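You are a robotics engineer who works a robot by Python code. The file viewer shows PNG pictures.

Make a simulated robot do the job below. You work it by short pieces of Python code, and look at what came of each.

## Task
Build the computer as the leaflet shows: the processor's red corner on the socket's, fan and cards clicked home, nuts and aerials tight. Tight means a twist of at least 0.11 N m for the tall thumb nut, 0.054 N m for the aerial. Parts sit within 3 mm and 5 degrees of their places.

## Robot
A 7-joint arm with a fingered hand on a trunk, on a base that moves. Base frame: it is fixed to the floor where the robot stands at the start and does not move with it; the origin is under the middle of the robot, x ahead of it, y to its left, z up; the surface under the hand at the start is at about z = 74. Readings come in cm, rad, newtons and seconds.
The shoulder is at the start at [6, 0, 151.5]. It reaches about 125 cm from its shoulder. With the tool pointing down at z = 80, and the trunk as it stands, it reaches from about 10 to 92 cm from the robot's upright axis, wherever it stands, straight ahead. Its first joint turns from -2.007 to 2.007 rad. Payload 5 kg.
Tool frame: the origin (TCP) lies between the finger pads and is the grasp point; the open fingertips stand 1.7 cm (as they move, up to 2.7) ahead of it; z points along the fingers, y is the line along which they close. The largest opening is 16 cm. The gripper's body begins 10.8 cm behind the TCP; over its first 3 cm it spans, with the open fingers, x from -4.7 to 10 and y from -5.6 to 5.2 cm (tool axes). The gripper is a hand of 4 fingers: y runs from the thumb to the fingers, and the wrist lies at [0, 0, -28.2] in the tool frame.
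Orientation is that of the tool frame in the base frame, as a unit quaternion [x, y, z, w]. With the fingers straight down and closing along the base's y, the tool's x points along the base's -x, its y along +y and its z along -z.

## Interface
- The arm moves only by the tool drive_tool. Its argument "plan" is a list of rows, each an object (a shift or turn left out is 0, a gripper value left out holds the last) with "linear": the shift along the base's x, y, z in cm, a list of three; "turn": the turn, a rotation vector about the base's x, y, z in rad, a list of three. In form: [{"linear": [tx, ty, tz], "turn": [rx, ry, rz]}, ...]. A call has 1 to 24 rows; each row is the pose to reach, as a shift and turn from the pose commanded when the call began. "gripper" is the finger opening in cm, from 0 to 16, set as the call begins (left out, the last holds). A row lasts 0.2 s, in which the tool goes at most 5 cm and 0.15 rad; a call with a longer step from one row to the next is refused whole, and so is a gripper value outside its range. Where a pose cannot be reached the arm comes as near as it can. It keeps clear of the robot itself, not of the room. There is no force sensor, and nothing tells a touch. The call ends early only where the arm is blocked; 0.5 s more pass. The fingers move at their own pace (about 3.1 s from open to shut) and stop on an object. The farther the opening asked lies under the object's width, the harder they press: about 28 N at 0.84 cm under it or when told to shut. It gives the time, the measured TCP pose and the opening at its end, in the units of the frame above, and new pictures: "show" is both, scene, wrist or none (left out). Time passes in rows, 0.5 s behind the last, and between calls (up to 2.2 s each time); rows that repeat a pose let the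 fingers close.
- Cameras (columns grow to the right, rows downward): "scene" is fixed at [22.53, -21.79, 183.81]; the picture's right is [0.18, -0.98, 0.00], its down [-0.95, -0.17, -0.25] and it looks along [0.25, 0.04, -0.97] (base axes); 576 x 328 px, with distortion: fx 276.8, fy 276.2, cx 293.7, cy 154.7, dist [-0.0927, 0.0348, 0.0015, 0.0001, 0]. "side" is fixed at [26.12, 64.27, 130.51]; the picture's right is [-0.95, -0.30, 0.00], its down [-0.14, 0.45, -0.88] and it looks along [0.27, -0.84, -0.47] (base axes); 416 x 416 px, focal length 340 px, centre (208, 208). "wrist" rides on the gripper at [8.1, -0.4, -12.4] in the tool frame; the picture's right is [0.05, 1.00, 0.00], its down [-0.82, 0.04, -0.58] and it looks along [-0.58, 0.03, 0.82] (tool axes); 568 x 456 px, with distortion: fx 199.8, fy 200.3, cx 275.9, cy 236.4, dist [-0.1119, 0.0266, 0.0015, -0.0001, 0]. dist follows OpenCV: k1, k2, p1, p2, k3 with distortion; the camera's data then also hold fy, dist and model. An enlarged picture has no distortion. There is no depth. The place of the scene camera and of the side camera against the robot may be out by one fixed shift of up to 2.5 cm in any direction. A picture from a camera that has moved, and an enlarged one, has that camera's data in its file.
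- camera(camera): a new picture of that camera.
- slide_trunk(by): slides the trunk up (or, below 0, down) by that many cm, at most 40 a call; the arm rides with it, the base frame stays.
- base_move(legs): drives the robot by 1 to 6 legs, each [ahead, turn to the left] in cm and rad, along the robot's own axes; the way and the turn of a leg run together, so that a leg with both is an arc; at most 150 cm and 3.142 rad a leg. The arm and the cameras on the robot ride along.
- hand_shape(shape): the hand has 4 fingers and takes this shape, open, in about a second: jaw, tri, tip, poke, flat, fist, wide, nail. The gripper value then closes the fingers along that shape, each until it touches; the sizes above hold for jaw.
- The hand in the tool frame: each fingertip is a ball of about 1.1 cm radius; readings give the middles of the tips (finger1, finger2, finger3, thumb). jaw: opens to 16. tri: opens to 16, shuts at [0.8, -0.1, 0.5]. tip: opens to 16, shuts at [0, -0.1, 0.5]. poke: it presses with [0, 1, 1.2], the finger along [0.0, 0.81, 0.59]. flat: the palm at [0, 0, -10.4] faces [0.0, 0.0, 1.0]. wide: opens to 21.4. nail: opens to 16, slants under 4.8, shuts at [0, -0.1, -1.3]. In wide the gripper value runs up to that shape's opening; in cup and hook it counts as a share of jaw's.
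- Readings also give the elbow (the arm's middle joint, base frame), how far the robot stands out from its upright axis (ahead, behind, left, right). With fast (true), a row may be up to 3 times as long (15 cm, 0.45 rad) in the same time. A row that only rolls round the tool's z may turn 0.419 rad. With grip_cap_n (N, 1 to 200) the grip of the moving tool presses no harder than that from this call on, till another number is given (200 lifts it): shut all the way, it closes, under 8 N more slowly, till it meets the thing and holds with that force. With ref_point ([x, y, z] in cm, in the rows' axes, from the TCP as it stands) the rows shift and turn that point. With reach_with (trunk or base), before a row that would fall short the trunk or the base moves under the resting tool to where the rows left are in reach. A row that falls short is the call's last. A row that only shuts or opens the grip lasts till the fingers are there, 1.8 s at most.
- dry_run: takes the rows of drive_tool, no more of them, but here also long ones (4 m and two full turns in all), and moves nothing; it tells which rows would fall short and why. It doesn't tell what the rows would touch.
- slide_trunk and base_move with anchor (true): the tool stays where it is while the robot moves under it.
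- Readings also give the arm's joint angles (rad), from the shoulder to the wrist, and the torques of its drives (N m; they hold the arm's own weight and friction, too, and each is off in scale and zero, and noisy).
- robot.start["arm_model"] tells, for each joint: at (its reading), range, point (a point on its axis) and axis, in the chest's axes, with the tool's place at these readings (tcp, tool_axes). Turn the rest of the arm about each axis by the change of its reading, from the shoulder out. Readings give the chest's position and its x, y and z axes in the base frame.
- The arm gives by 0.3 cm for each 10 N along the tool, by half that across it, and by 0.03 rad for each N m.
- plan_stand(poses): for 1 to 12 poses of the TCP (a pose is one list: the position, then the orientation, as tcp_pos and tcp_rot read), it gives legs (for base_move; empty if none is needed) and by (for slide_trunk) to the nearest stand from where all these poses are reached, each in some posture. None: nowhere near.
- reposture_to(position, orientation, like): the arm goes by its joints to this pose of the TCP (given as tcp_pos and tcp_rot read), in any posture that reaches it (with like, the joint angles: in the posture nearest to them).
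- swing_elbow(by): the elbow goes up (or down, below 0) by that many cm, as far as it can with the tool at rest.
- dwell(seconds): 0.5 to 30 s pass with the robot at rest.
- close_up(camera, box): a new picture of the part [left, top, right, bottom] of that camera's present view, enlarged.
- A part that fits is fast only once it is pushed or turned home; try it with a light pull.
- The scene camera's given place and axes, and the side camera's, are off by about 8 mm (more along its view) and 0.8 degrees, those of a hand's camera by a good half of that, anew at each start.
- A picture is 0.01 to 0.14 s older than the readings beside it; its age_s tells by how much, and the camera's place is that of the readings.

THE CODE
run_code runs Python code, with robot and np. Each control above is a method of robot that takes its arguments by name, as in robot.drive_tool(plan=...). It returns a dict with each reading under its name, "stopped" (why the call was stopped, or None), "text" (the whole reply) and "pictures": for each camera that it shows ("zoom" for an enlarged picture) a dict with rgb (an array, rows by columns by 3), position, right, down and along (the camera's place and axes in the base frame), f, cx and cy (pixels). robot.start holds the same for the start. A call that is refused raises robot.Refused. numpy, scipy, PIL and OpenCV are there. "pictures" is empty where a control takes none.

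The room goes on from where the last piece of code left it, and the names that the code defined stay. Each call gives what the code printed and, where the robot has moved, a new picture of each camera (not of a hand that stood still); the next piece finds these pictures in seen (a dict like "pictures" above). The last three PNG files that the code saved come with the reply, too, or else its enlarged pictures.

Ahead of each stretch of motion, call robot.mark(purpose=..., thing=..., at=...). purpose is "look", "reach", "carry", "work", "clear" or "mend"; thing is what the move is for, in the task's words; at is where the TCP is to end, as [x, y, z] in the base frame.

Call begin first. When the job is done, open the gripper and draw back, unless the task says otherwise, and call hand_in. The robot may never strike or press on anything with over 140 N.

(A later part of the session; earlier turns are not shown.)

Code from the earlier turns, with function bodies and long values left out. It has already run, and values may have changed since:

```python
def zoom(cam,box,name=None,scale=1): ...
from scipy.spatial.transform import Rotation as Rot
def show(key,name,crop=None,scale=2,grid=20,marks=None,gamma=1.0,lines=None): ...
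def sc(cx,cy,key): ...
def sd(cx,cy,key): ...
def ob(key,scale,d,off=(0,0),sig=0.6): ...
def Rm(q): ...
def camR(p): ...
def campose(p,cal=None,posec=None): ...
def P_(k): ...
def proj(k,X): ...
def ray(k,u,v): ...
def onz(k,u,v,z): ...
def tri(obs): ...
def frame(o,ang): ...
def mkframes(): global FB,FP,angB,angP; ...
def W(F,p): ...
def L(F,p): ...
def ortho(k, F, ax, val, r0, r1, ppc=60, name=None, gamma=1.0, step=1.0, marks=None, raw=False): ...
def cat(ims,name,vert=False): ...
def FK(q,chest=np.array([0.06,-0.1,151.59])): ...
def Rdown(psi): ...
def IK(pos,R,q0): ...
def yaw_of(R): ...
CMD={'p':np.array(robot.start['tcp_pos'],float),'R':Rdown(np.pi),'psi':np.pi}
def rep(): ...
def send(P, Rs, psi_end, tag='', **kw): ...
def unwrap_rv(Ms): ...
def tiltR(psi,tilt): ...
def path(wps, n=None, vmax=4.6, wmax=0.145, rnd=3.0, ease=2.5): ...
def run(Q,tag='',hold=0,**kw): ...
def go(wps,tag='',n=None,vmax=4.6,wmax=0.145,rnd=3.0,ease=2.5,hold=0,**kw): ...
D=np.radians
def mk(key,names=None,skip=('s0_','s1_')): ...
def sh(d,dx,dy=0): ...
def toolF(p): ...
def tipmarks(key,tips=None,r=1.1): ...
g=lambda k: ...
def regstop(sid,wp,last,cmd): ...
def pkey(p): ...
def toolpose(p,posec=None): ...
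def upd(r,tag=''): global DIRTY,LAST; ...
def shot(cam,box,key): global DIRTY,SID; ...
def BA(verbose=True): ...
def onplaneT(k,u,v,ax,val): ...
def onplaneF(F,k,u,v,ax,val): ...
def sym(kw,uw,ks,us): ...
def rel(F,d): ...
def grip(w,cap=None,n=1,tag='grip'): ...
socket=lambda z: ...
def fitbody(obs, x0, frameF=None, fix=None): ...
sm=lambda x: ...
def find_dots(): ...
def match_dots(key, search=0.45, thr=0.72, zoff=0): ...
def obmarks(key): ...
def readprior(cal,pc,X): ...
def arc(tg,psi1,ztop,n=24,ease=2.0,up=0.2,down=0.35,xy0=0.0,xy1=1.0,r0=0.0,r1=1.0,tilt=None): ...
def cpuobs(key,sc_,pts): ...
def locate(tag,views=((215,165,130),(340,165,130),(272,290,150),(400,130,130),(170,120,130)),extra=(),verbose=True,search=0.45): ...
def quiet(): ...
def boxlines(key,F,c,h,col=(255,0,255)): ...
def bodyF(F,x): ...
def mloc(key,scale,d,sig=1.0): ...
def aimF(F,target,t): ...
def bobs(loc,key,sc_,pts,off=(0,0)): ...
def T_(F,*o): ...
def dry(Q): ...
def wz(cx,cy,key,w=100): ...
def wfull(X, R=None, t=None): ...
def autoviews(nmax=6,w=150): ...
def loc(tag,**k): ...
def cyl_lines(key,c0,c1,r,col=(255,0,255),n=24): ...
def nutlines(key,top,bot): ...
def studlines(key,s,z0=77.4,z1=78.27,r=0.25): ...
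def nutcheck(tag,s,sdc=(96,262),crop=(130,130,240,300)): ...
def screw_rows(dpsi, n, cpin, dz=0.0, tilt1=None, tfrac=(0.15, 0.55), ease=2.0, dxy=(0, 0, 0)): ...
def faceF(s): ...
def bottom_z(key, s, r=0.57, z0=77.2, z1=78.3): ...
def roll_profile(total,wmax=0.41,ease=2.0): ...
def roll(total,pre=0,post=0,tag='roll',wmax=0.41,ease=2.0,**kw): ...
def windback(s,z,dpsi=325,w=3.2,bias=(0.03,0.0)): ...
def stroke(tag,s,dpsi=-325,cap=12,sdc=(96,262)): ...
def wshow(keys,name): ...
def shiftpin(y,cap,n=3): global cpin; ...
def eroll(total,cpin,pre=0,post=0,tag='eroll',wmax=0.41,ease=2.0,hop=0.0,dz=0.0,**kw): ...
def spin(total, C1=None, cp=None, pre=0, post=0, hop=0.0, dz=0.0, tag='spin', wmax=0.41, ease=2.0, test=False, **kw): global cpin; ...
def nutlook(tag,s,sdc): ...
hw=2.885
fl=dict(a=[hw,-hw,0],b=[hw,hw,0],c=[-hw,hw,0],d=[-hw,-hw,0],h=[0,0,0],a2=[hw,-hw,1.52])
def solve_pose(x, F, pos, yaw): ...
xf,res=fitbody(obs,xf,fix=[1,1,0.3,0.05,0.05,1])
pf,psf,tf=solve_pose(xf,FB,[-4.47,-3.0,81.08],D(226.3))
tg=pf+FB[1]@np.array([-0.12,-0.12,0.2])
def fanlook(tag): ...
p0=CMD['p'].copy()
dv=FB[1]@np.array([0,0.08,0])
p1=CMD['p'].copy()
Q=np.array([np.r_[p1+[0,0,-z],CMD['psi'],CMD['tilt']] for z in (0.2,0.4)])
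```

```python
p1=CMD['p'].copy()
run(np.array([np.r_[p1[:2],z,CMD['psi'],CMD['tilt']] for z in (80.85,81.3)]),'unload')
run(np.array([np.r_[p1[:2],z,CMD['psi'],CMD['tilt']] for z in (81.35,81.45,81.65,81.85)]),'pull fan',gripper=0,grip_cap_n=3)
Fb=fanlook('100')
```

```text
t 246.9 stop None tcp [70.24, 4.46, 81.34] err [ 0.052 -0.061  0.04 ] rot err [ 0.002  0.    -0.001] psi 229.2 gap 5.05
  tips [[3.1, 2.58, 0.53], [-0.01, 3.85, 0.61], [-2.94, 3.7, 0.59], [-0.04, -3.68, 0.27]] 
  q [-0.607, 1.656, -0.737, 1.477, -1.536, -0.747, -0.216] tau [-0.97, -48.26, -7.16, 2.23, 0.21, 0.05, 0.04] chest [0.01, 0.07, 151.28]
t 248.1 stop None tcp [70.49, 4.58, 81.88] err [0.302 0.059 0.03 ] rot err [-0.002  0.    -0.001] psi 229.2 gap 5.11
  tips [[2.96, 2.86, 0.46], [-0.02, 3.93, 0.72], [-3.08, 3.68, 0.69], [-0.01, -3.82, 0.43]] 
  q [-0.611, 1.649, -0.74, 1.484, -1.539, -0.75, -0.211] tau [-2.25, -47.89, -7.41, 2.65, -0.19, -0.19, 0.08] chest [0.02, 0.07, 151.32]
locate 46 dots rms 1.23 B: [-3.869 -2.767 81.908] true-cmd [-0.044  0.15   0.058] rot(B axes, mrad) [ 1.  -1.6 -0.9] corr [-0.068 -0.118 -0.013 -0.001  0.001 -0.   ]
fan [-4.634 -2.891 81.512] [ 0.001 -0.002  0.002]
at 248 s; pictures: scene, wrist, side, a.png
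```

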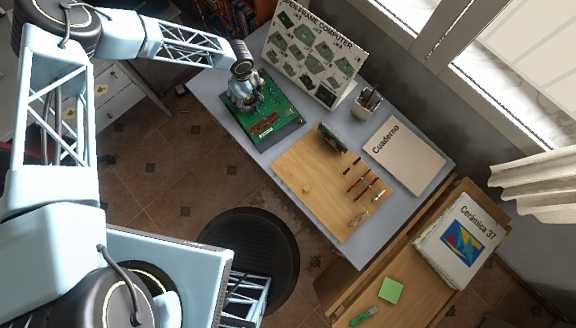

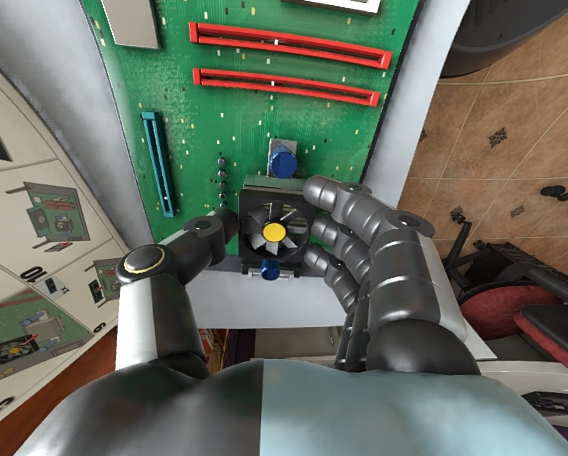

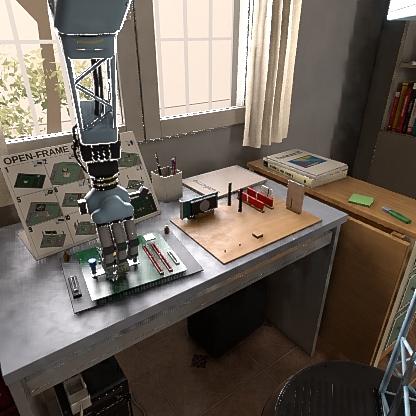

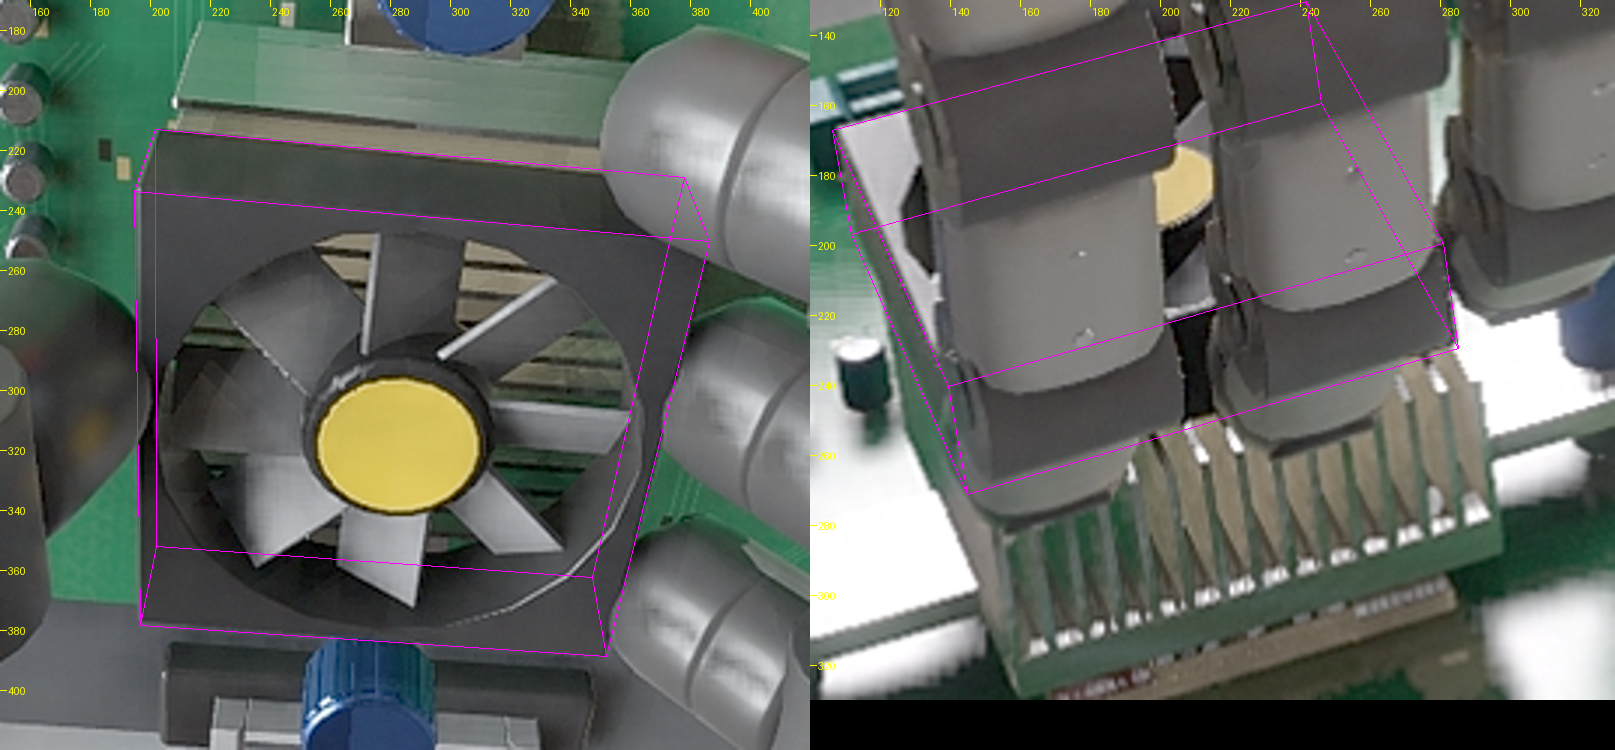

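```python
sd(40,208,'sdL5');sc(295,45,'scL5');shot('wrist',[0,310,90,382.2],'wL1');shot('wrist',[0,170,130,274.4],'wL2')
cat([show('sdL5',None,scale=2.2),show('scL5',None,scale=1.7)],'a.png')
cat([show('wL1',None,scale=1.6),show('wL2',None,scale=1.6)],'b.png')
cat([show(k,None,scale=1.1) for k in ['w0a','w0b','w0c']],'c.png')
```

```text
at 248 s; pictures: a.png, b.png, c.png
```

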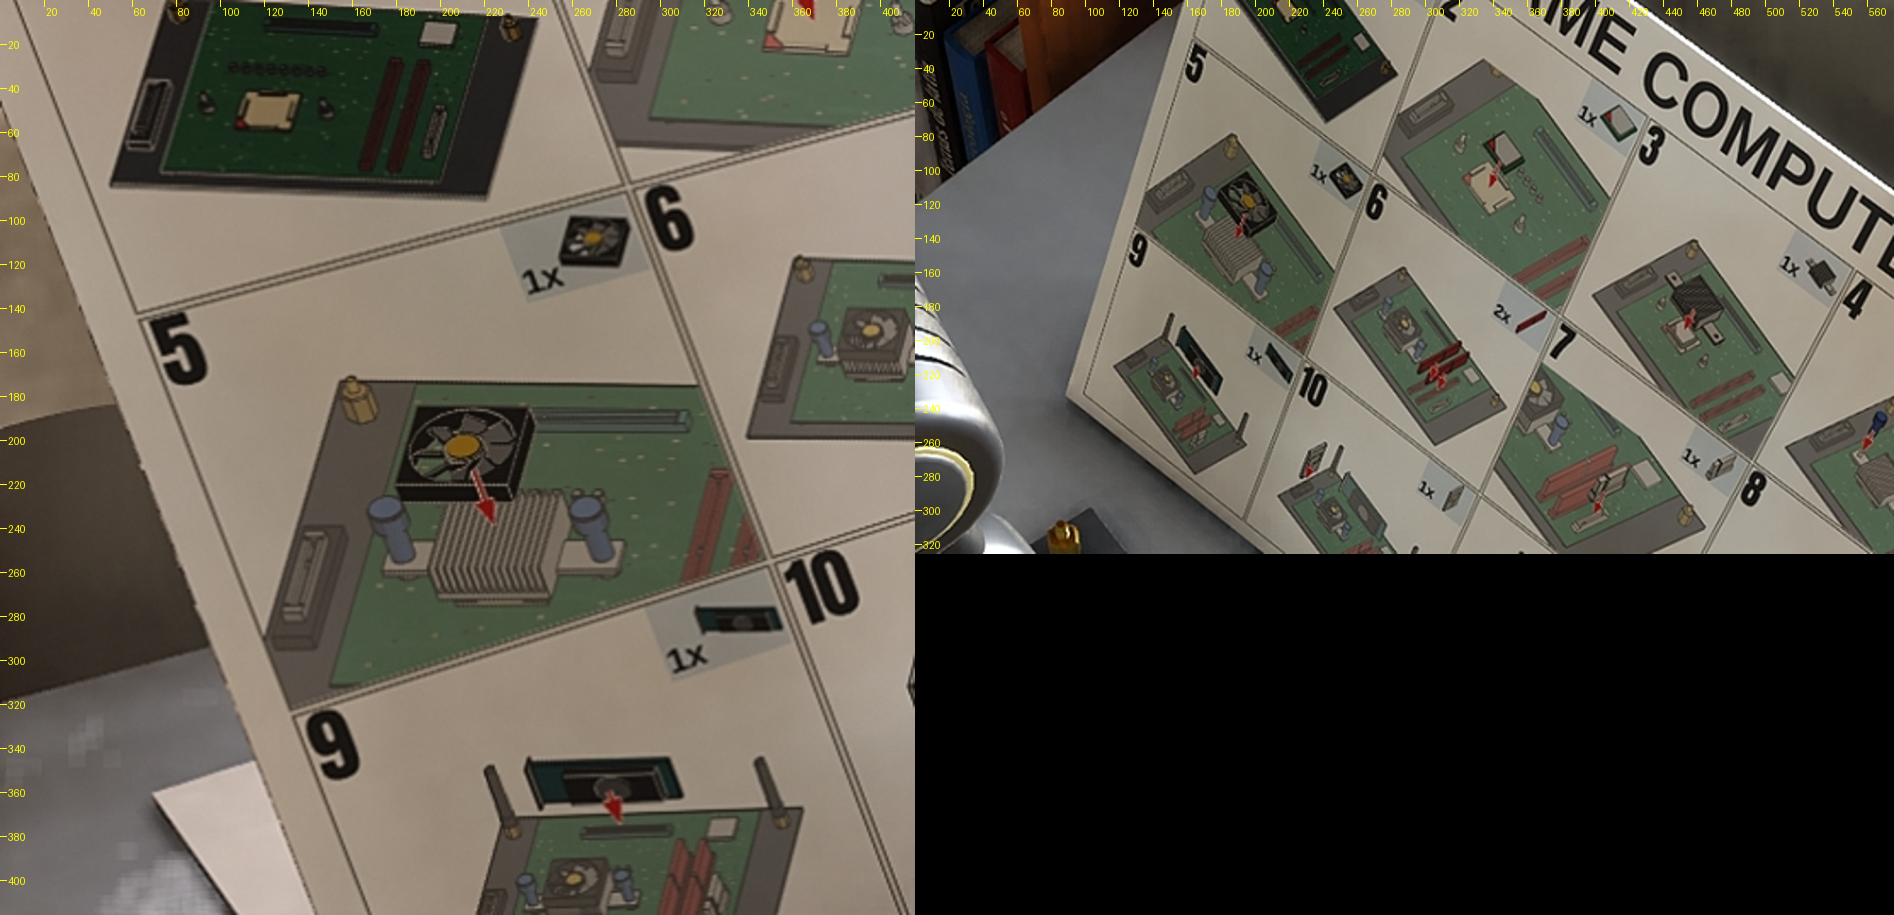

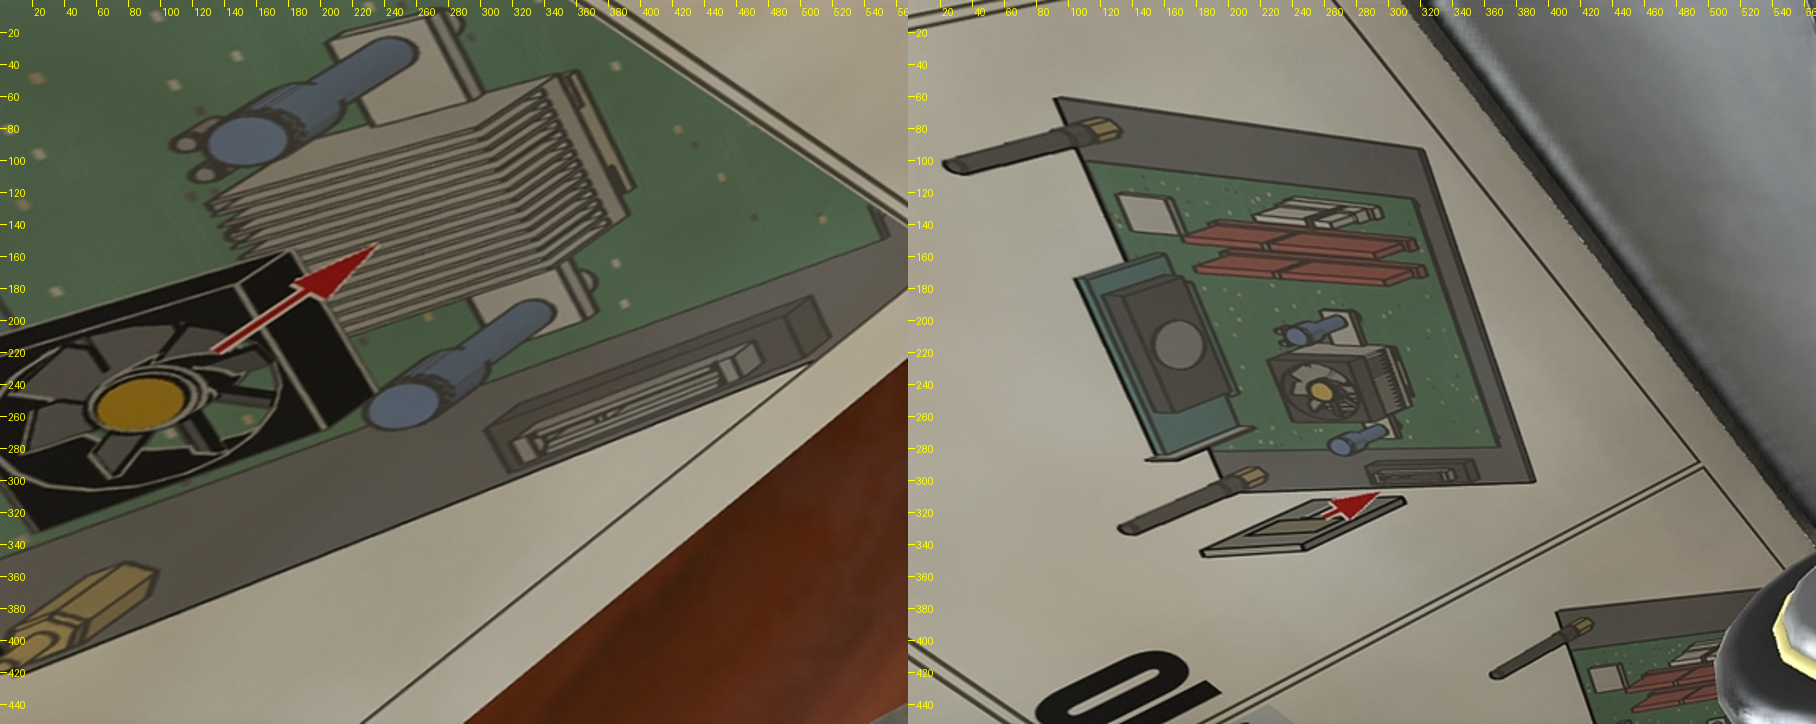

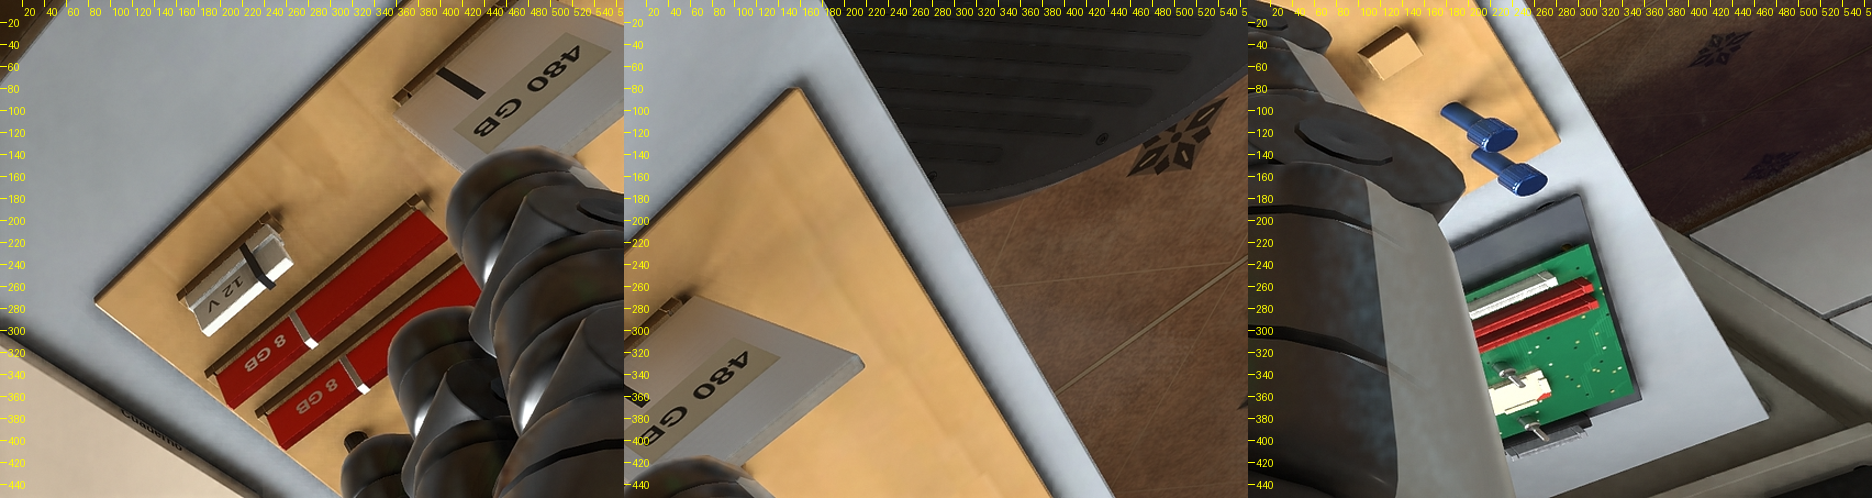

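```python
ims=[]
for k in ['sd92c','sd97a','sd98a','sd99a','sd100a']:
    ims.append(ortho(k if k!='sd92c' else 'sd92b',FB,0,-7.36,(-3,0.6),(78.5,82),100,step=0.5,gamma=0.6))
r1=cat(ims,None);ims=[]
for k in ['sd92c','sd97a','sd98a','sd99a','sd100a']:
    ims.append(ortho(k,FB,1,-5.9,(-5.6,-2),(78.5,82),100,step=0.5,gamma=0.6))
r2=cat(ims,None);ims=[]
for k in ['w96a','w97a','w98a','w99a','w100a']:
    ims.append(ortho(k,FB,0,-1.6,(-3,0.6),(78.5,82),100,step=0.5,gamma=0.6))
cat([r1,r2,cat(ims,None)],'a.png',vert=True)
```

```text
at 248 s; pictures: a.png
```

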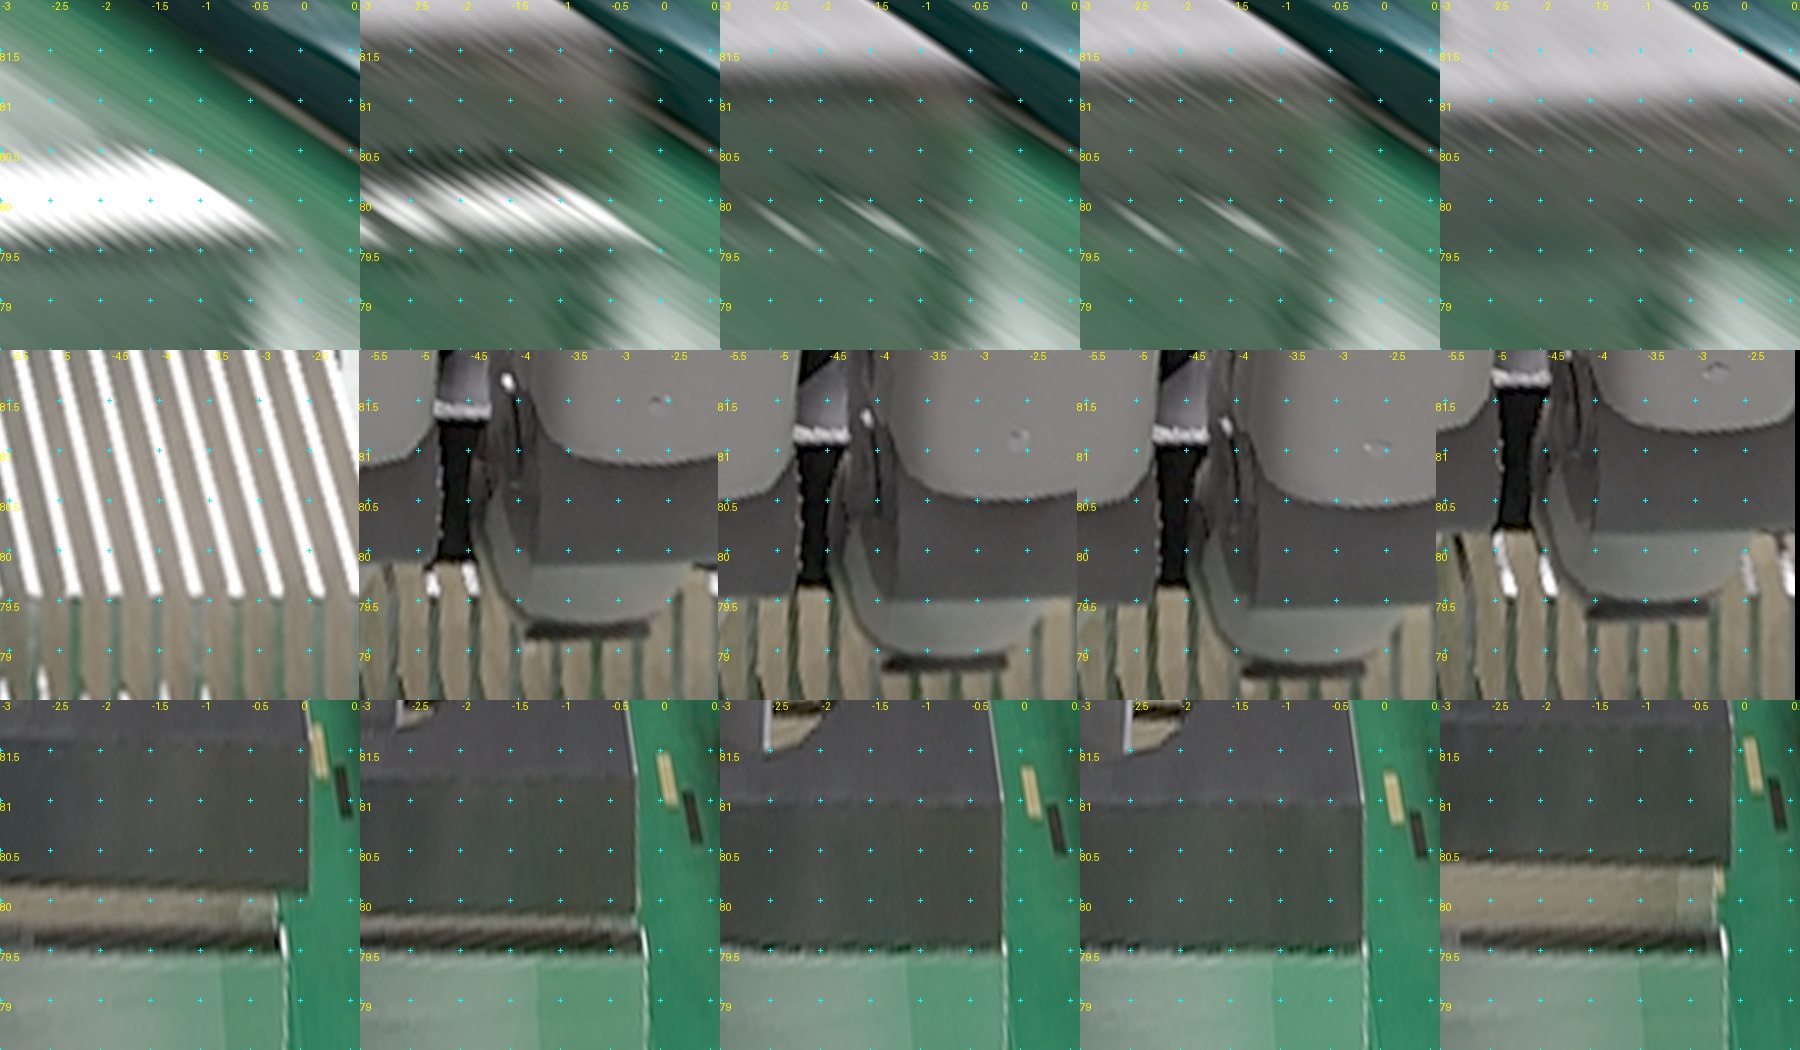

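```python
p0=CMD['p'].copy();d=FB[1]@np.array([0.08,-0.08,0])
robot.mark(purpose='mend',thing='fan',at=[float(x) for x in p0+d+[0,0,-0.3]])
Q=np.array([np.r_[p0+d*f+[0,0,z],CMD['psi'],CMD['tilt']] for z,f in [(0.1,0),(0.4,0.3),(0.7,0.7),(0.55,1),(0.15,1),(-0.15,1),(-0.25,1)]])
run(Q,'fan again',gripper=0,grip_cap_n=14)
Fb=fanlook('101')
```

```text
t 249.7 stop None tcp [70.27, 4.59, 81.75] err [0.195 0.071 0.15 ] rot err [-0.001 -0.002 -0.003] psi 229.2 gap 4.88
  tips [[3.02, 2.47, 0.5], [-0.02, 3.93, 0.72], [-3.08, 3.68, 0.69], [-0.01, -3.74, 0.38]] 
  q [-0.62, 1.651, -0.747, 1.491, -1.531, -0.757, -0.215] tau [-2.22, -47.35, -5.23, 3.41, 0.16, -0.44, 0.04] chest [0.13, -0.05, 150.98]
locate 37 dots rms 1.25 B: [-3.732 -2.927 81.718] true-cmd [0.012 0.07  0.118] rot(B axes, mrad) [ 1.5 -2.2 -1.8] corr [-0.042 -0.203 -0.082 -0.002  0.001  0.001]
fan [-4.497 -3.05  81.321] [ 0.001 -0.002  0.001]
at 250 s; pictures: scene, wrist, side, a.png
```

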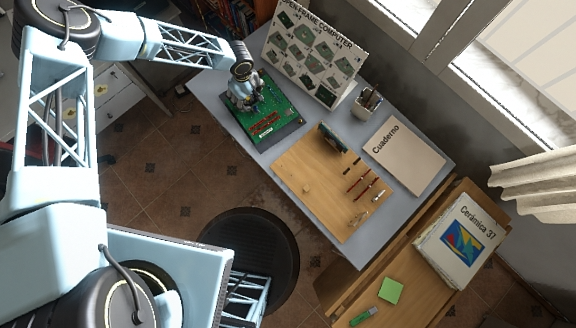

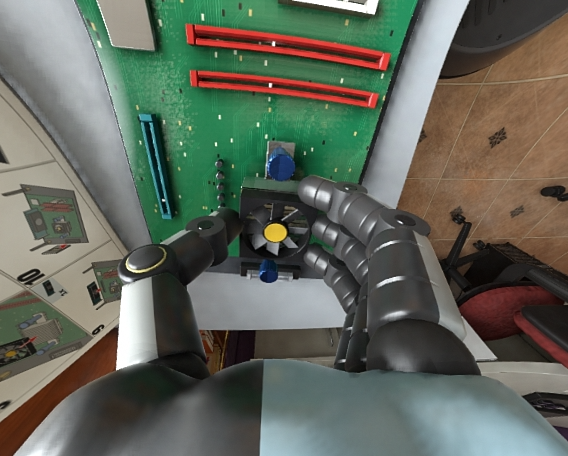

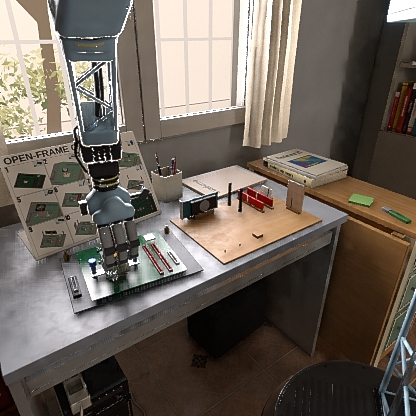

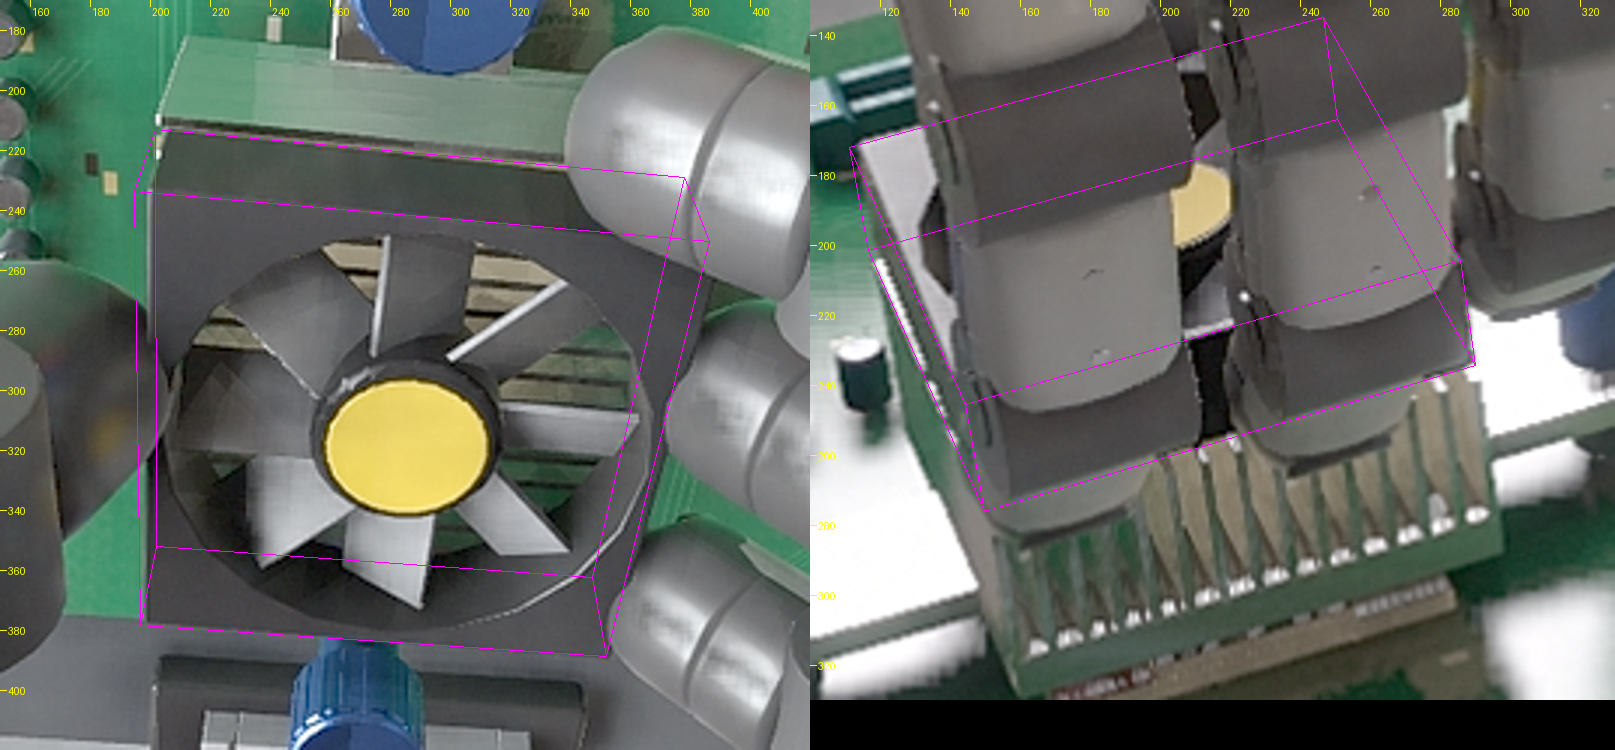

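```python
obs=bobs(fl,'w101a',1,dict(a=(200,233.7),c=(354.5,388),d=(199,377),h=(285.5,318.6),a2=(206.3,214.3)))+bobs(fl,'sd101a',1,dict(d=(113.5,170.5),b2=(290,233)))
xf,res=fitbody(obs,xf,fix=[1,1,0.3,0.02,0.02,1]);print(xf,res)
Fb=bodyF(toolF('w101a'),xf);c=L(FB,Fb[0]);e=Rot.from_matrix(Fb[1]@Rdown(D(226.3)).T).as_rotvec()@FB[1];print(c,e)
```

```text
[-0.727  0.196  0.336  0.019  0.024  0.061] [-0.691 -0.035 -0.374  0.804 -0.237  0.831  0.776  2.213 -0.83  -2.01   0.158  1.054  1.558  1.274  0.04   0.114 -0.222  0.368  0.775  0.013]
[-4.451 -3.162 81.388] [ 0.009 -0.018 -0.011]
at 250 s; pictures: none, as the robot has not moved
```

```python
p0=CMD['p'].copy();d=FB[1]@np.array([0.0,0.12,0]);ps=CMD['psi']+0.008;tl=CMD['tilt']+[-0.004,-0.008,0]
robot.mark(purpose='work',thing='fan',at=[float(x) for x in p0+d+[0,0,-2.0]])
run(np.array([np.r_[p0+d+[0,0,-z],ps,tl] for z in (0.05,0.2,0.45,0.7)]),'set fan')
R,t=loc('w102');print('fan',L(FB,t+R@xf[:3]))
if np.hypot(*(L(FB,t+R@xf[:3])[:2]-[-4.47,-3.0]))<0.15:
    run(np.array([np.r_[p0+d+[0,0,-z],ps,tl] for z in (0.9,1.2,1.5,1.8,2.0)]),'press fan',gripper=0,grip_cap_n=28)
Fb=fanlook('103')
```

```text
t 250.8 stop None tcp [70.36, 4.47, 81.32] err [0.198 0.034 0.42 ] rot err [ 0.002 -0.001  0.002] psi 229.7 gap 4.86
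  tips [[3.02, 2.47, 0.5], [-0.02, 3.93, 0.72], [-2.95, 3.69, 0.54], [-0.01, -3.74, 0.38]] 
  q [-0.607, 1.656, -0.742, 1.48, -1.524, -0.759, -0.232] tau [-1.68, -38.18, -1.41, 3.57, -0.03, 0.11, -0.01] chest [0.0, 0.13, 151.03]
locate 33 dots rms 1.13 B: [-3.718 -2.781 81.331] true-cmd [0.027 0.096 0.431] rot(B axes, mrad) [ 0.1 -1.3  0.5] corr [ 0.006 -0.041 -0.003 -0.001  0.    -0.   ]
fan [-4.436 -3.026 81.009]
t 252.0 stop None tcp [70.51, 4.42, 81.2] err [ 0.348 -0.016  1.6  ] rot err [ 0.005 -0.004  0.002] psi 229.7 gap 4.96
  tips [[3.01, 1.85, 0.32], [-0.03, 4.01, 0.6], [-3.0, 3.89, 0.62], [-0.1, -3.38, 0.14]] 
  q [-0.599, 1.662, -0.74, 1.47, -1.52, -0.759, -0.241] tau [-0.97, -22.6, 6.38, 3.15, 0.02, 0.11, 0.02] chest [-0.14, 0.11, 151.05]
locate 36 dots rms 1.27 B: [-3.713 -2.621 81.096] true-cmd [0.032 0.256 1.496] rot(B axes, mrad) [-3.2  6.5  2.6] corr [-0.095 -0.109  0.073 -0.002 -0.     0.   ]
fan [-4.434 -2.868 80.781] [ 0.    -0.001  0.001]
at 252 s; pictures: scene, wrist, side, a.png
```

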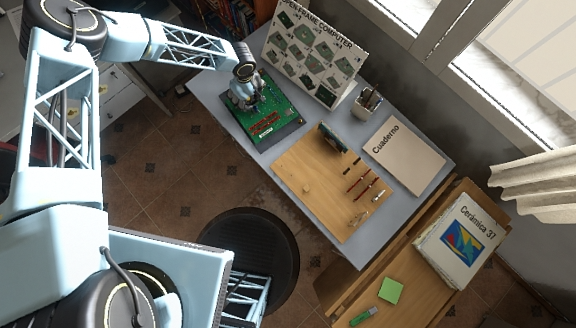

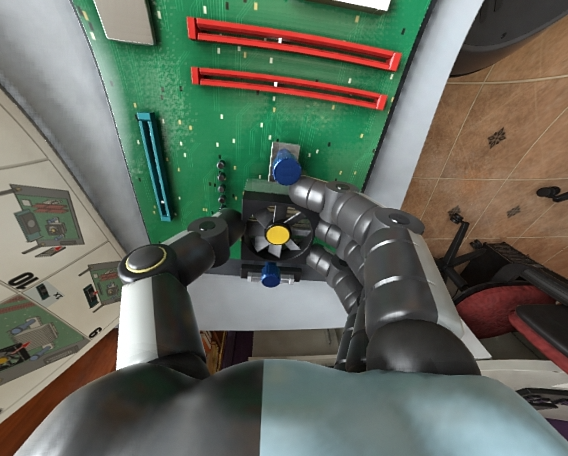

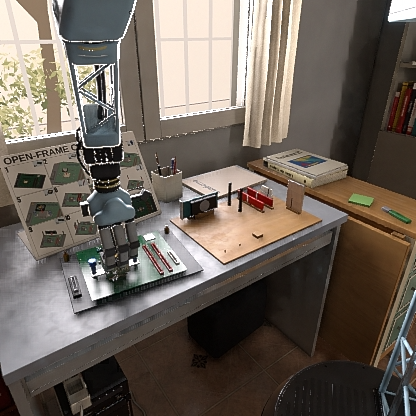

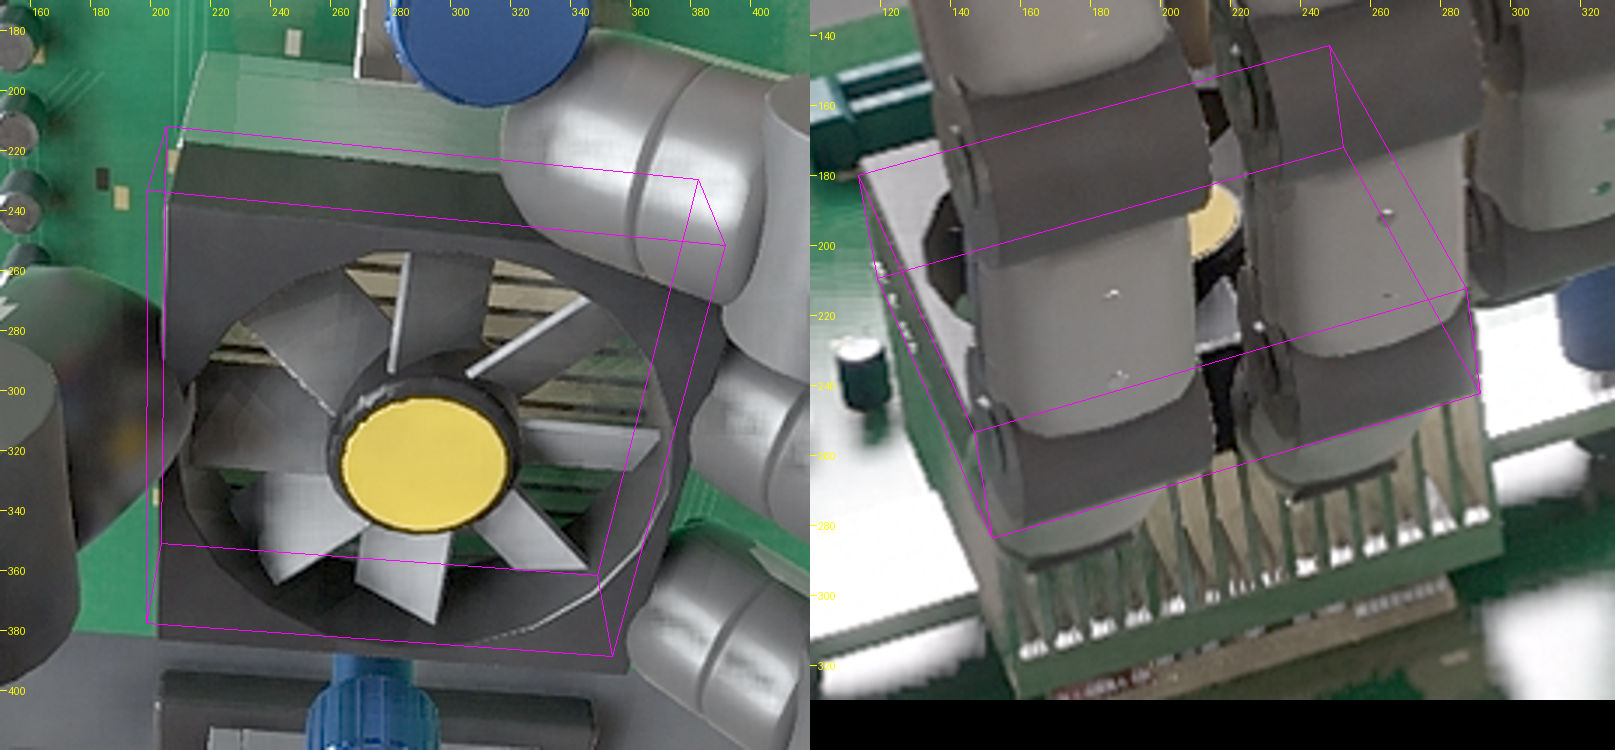

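```python
p1=CMD['p'].copy()
run(np.array([np.r_[p1[:2],z,CMD['psi'],CMD['tilt']] for z in (80.2,80.8,81.1)]),'unload')
run(np.array([np.r_[p1[:2],z,CMD['psi'],CMD['tilt']] for z in (81.15,81.2,81.25,81.4,81.6,81.8)]),'pull fan',gripper=0,grip_cap_n=3)
Fb=fanlook('104')
ks=['99','103','104']
cat([cat([ortho(f'sd{k}a',FB,1,-5.9,(-5.6,-2),(78.5,82),130,step=0.5,gamma=0.6) for k in ks],None),cat([ortho(f'w{k}a',FB,0,-1.6,(-3,0.6),(78.5,82),130,step=0.5,gamma=0.6) for k in ks],None)],'b.png',vert=True)
```

```text
t 252.9 stop None tcp [70.33, 4.47, 81.23] err [0.168 0.034 0.13 ] rot err [0.001 0.001 0.002] psi 229.7 gap 4.92
  tips [[2.98, 1.84, 0.31], [-0.03, 4.01, 0.6], [-3.0, 3.89, 0.62], [0.03, -3.58, 0.33]] 
  q [-0.604, 1.655, -0.74, 1.48, -1.524, -0.757, -0.237] tau [-2.96, -42.78, -4.04, 3.01, -0.55, -1.2, 0.11] chest [0.0, 0.01, 150.92]
t 254.6 stop None tcp [70.26, 4.48, 81.73] err [ 0.098  0.044 -0.07 ] rot err [-0.001  0.005  0.   ] psi 229.7 gap 4.92
  tips [[3.02, 2.63, 0.6], [-0.02, 3.92, 0.68], [-3.02, 3.85, 0.63], [0.0, -3.85, 0.32]] 
  q [-0.611, 1.648, -0.742, 1.489, -1.532, -0.759, -0.23] tau [-1.41, -50.31, -7.91, 1.34, 0.02, -0.06, 0.02] chest [0.0, 0.03, 150.95]
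locate 44 dots rms 1.31 B: [-3.702 -2.857 81.687] true-cmd [ 0.042  0.02  -0.113] rot(B axes, mrad) [-0.7 -5.5  0. ] corr [ 0.009 -0.071 -0.085 -0.     0.001  0.001]
fan [-4.42  -3.101 81.362] [ 0.003 -0.013 -0.001]
at 255 s; pictures: scene, wrist, side, a.png, b.png
```

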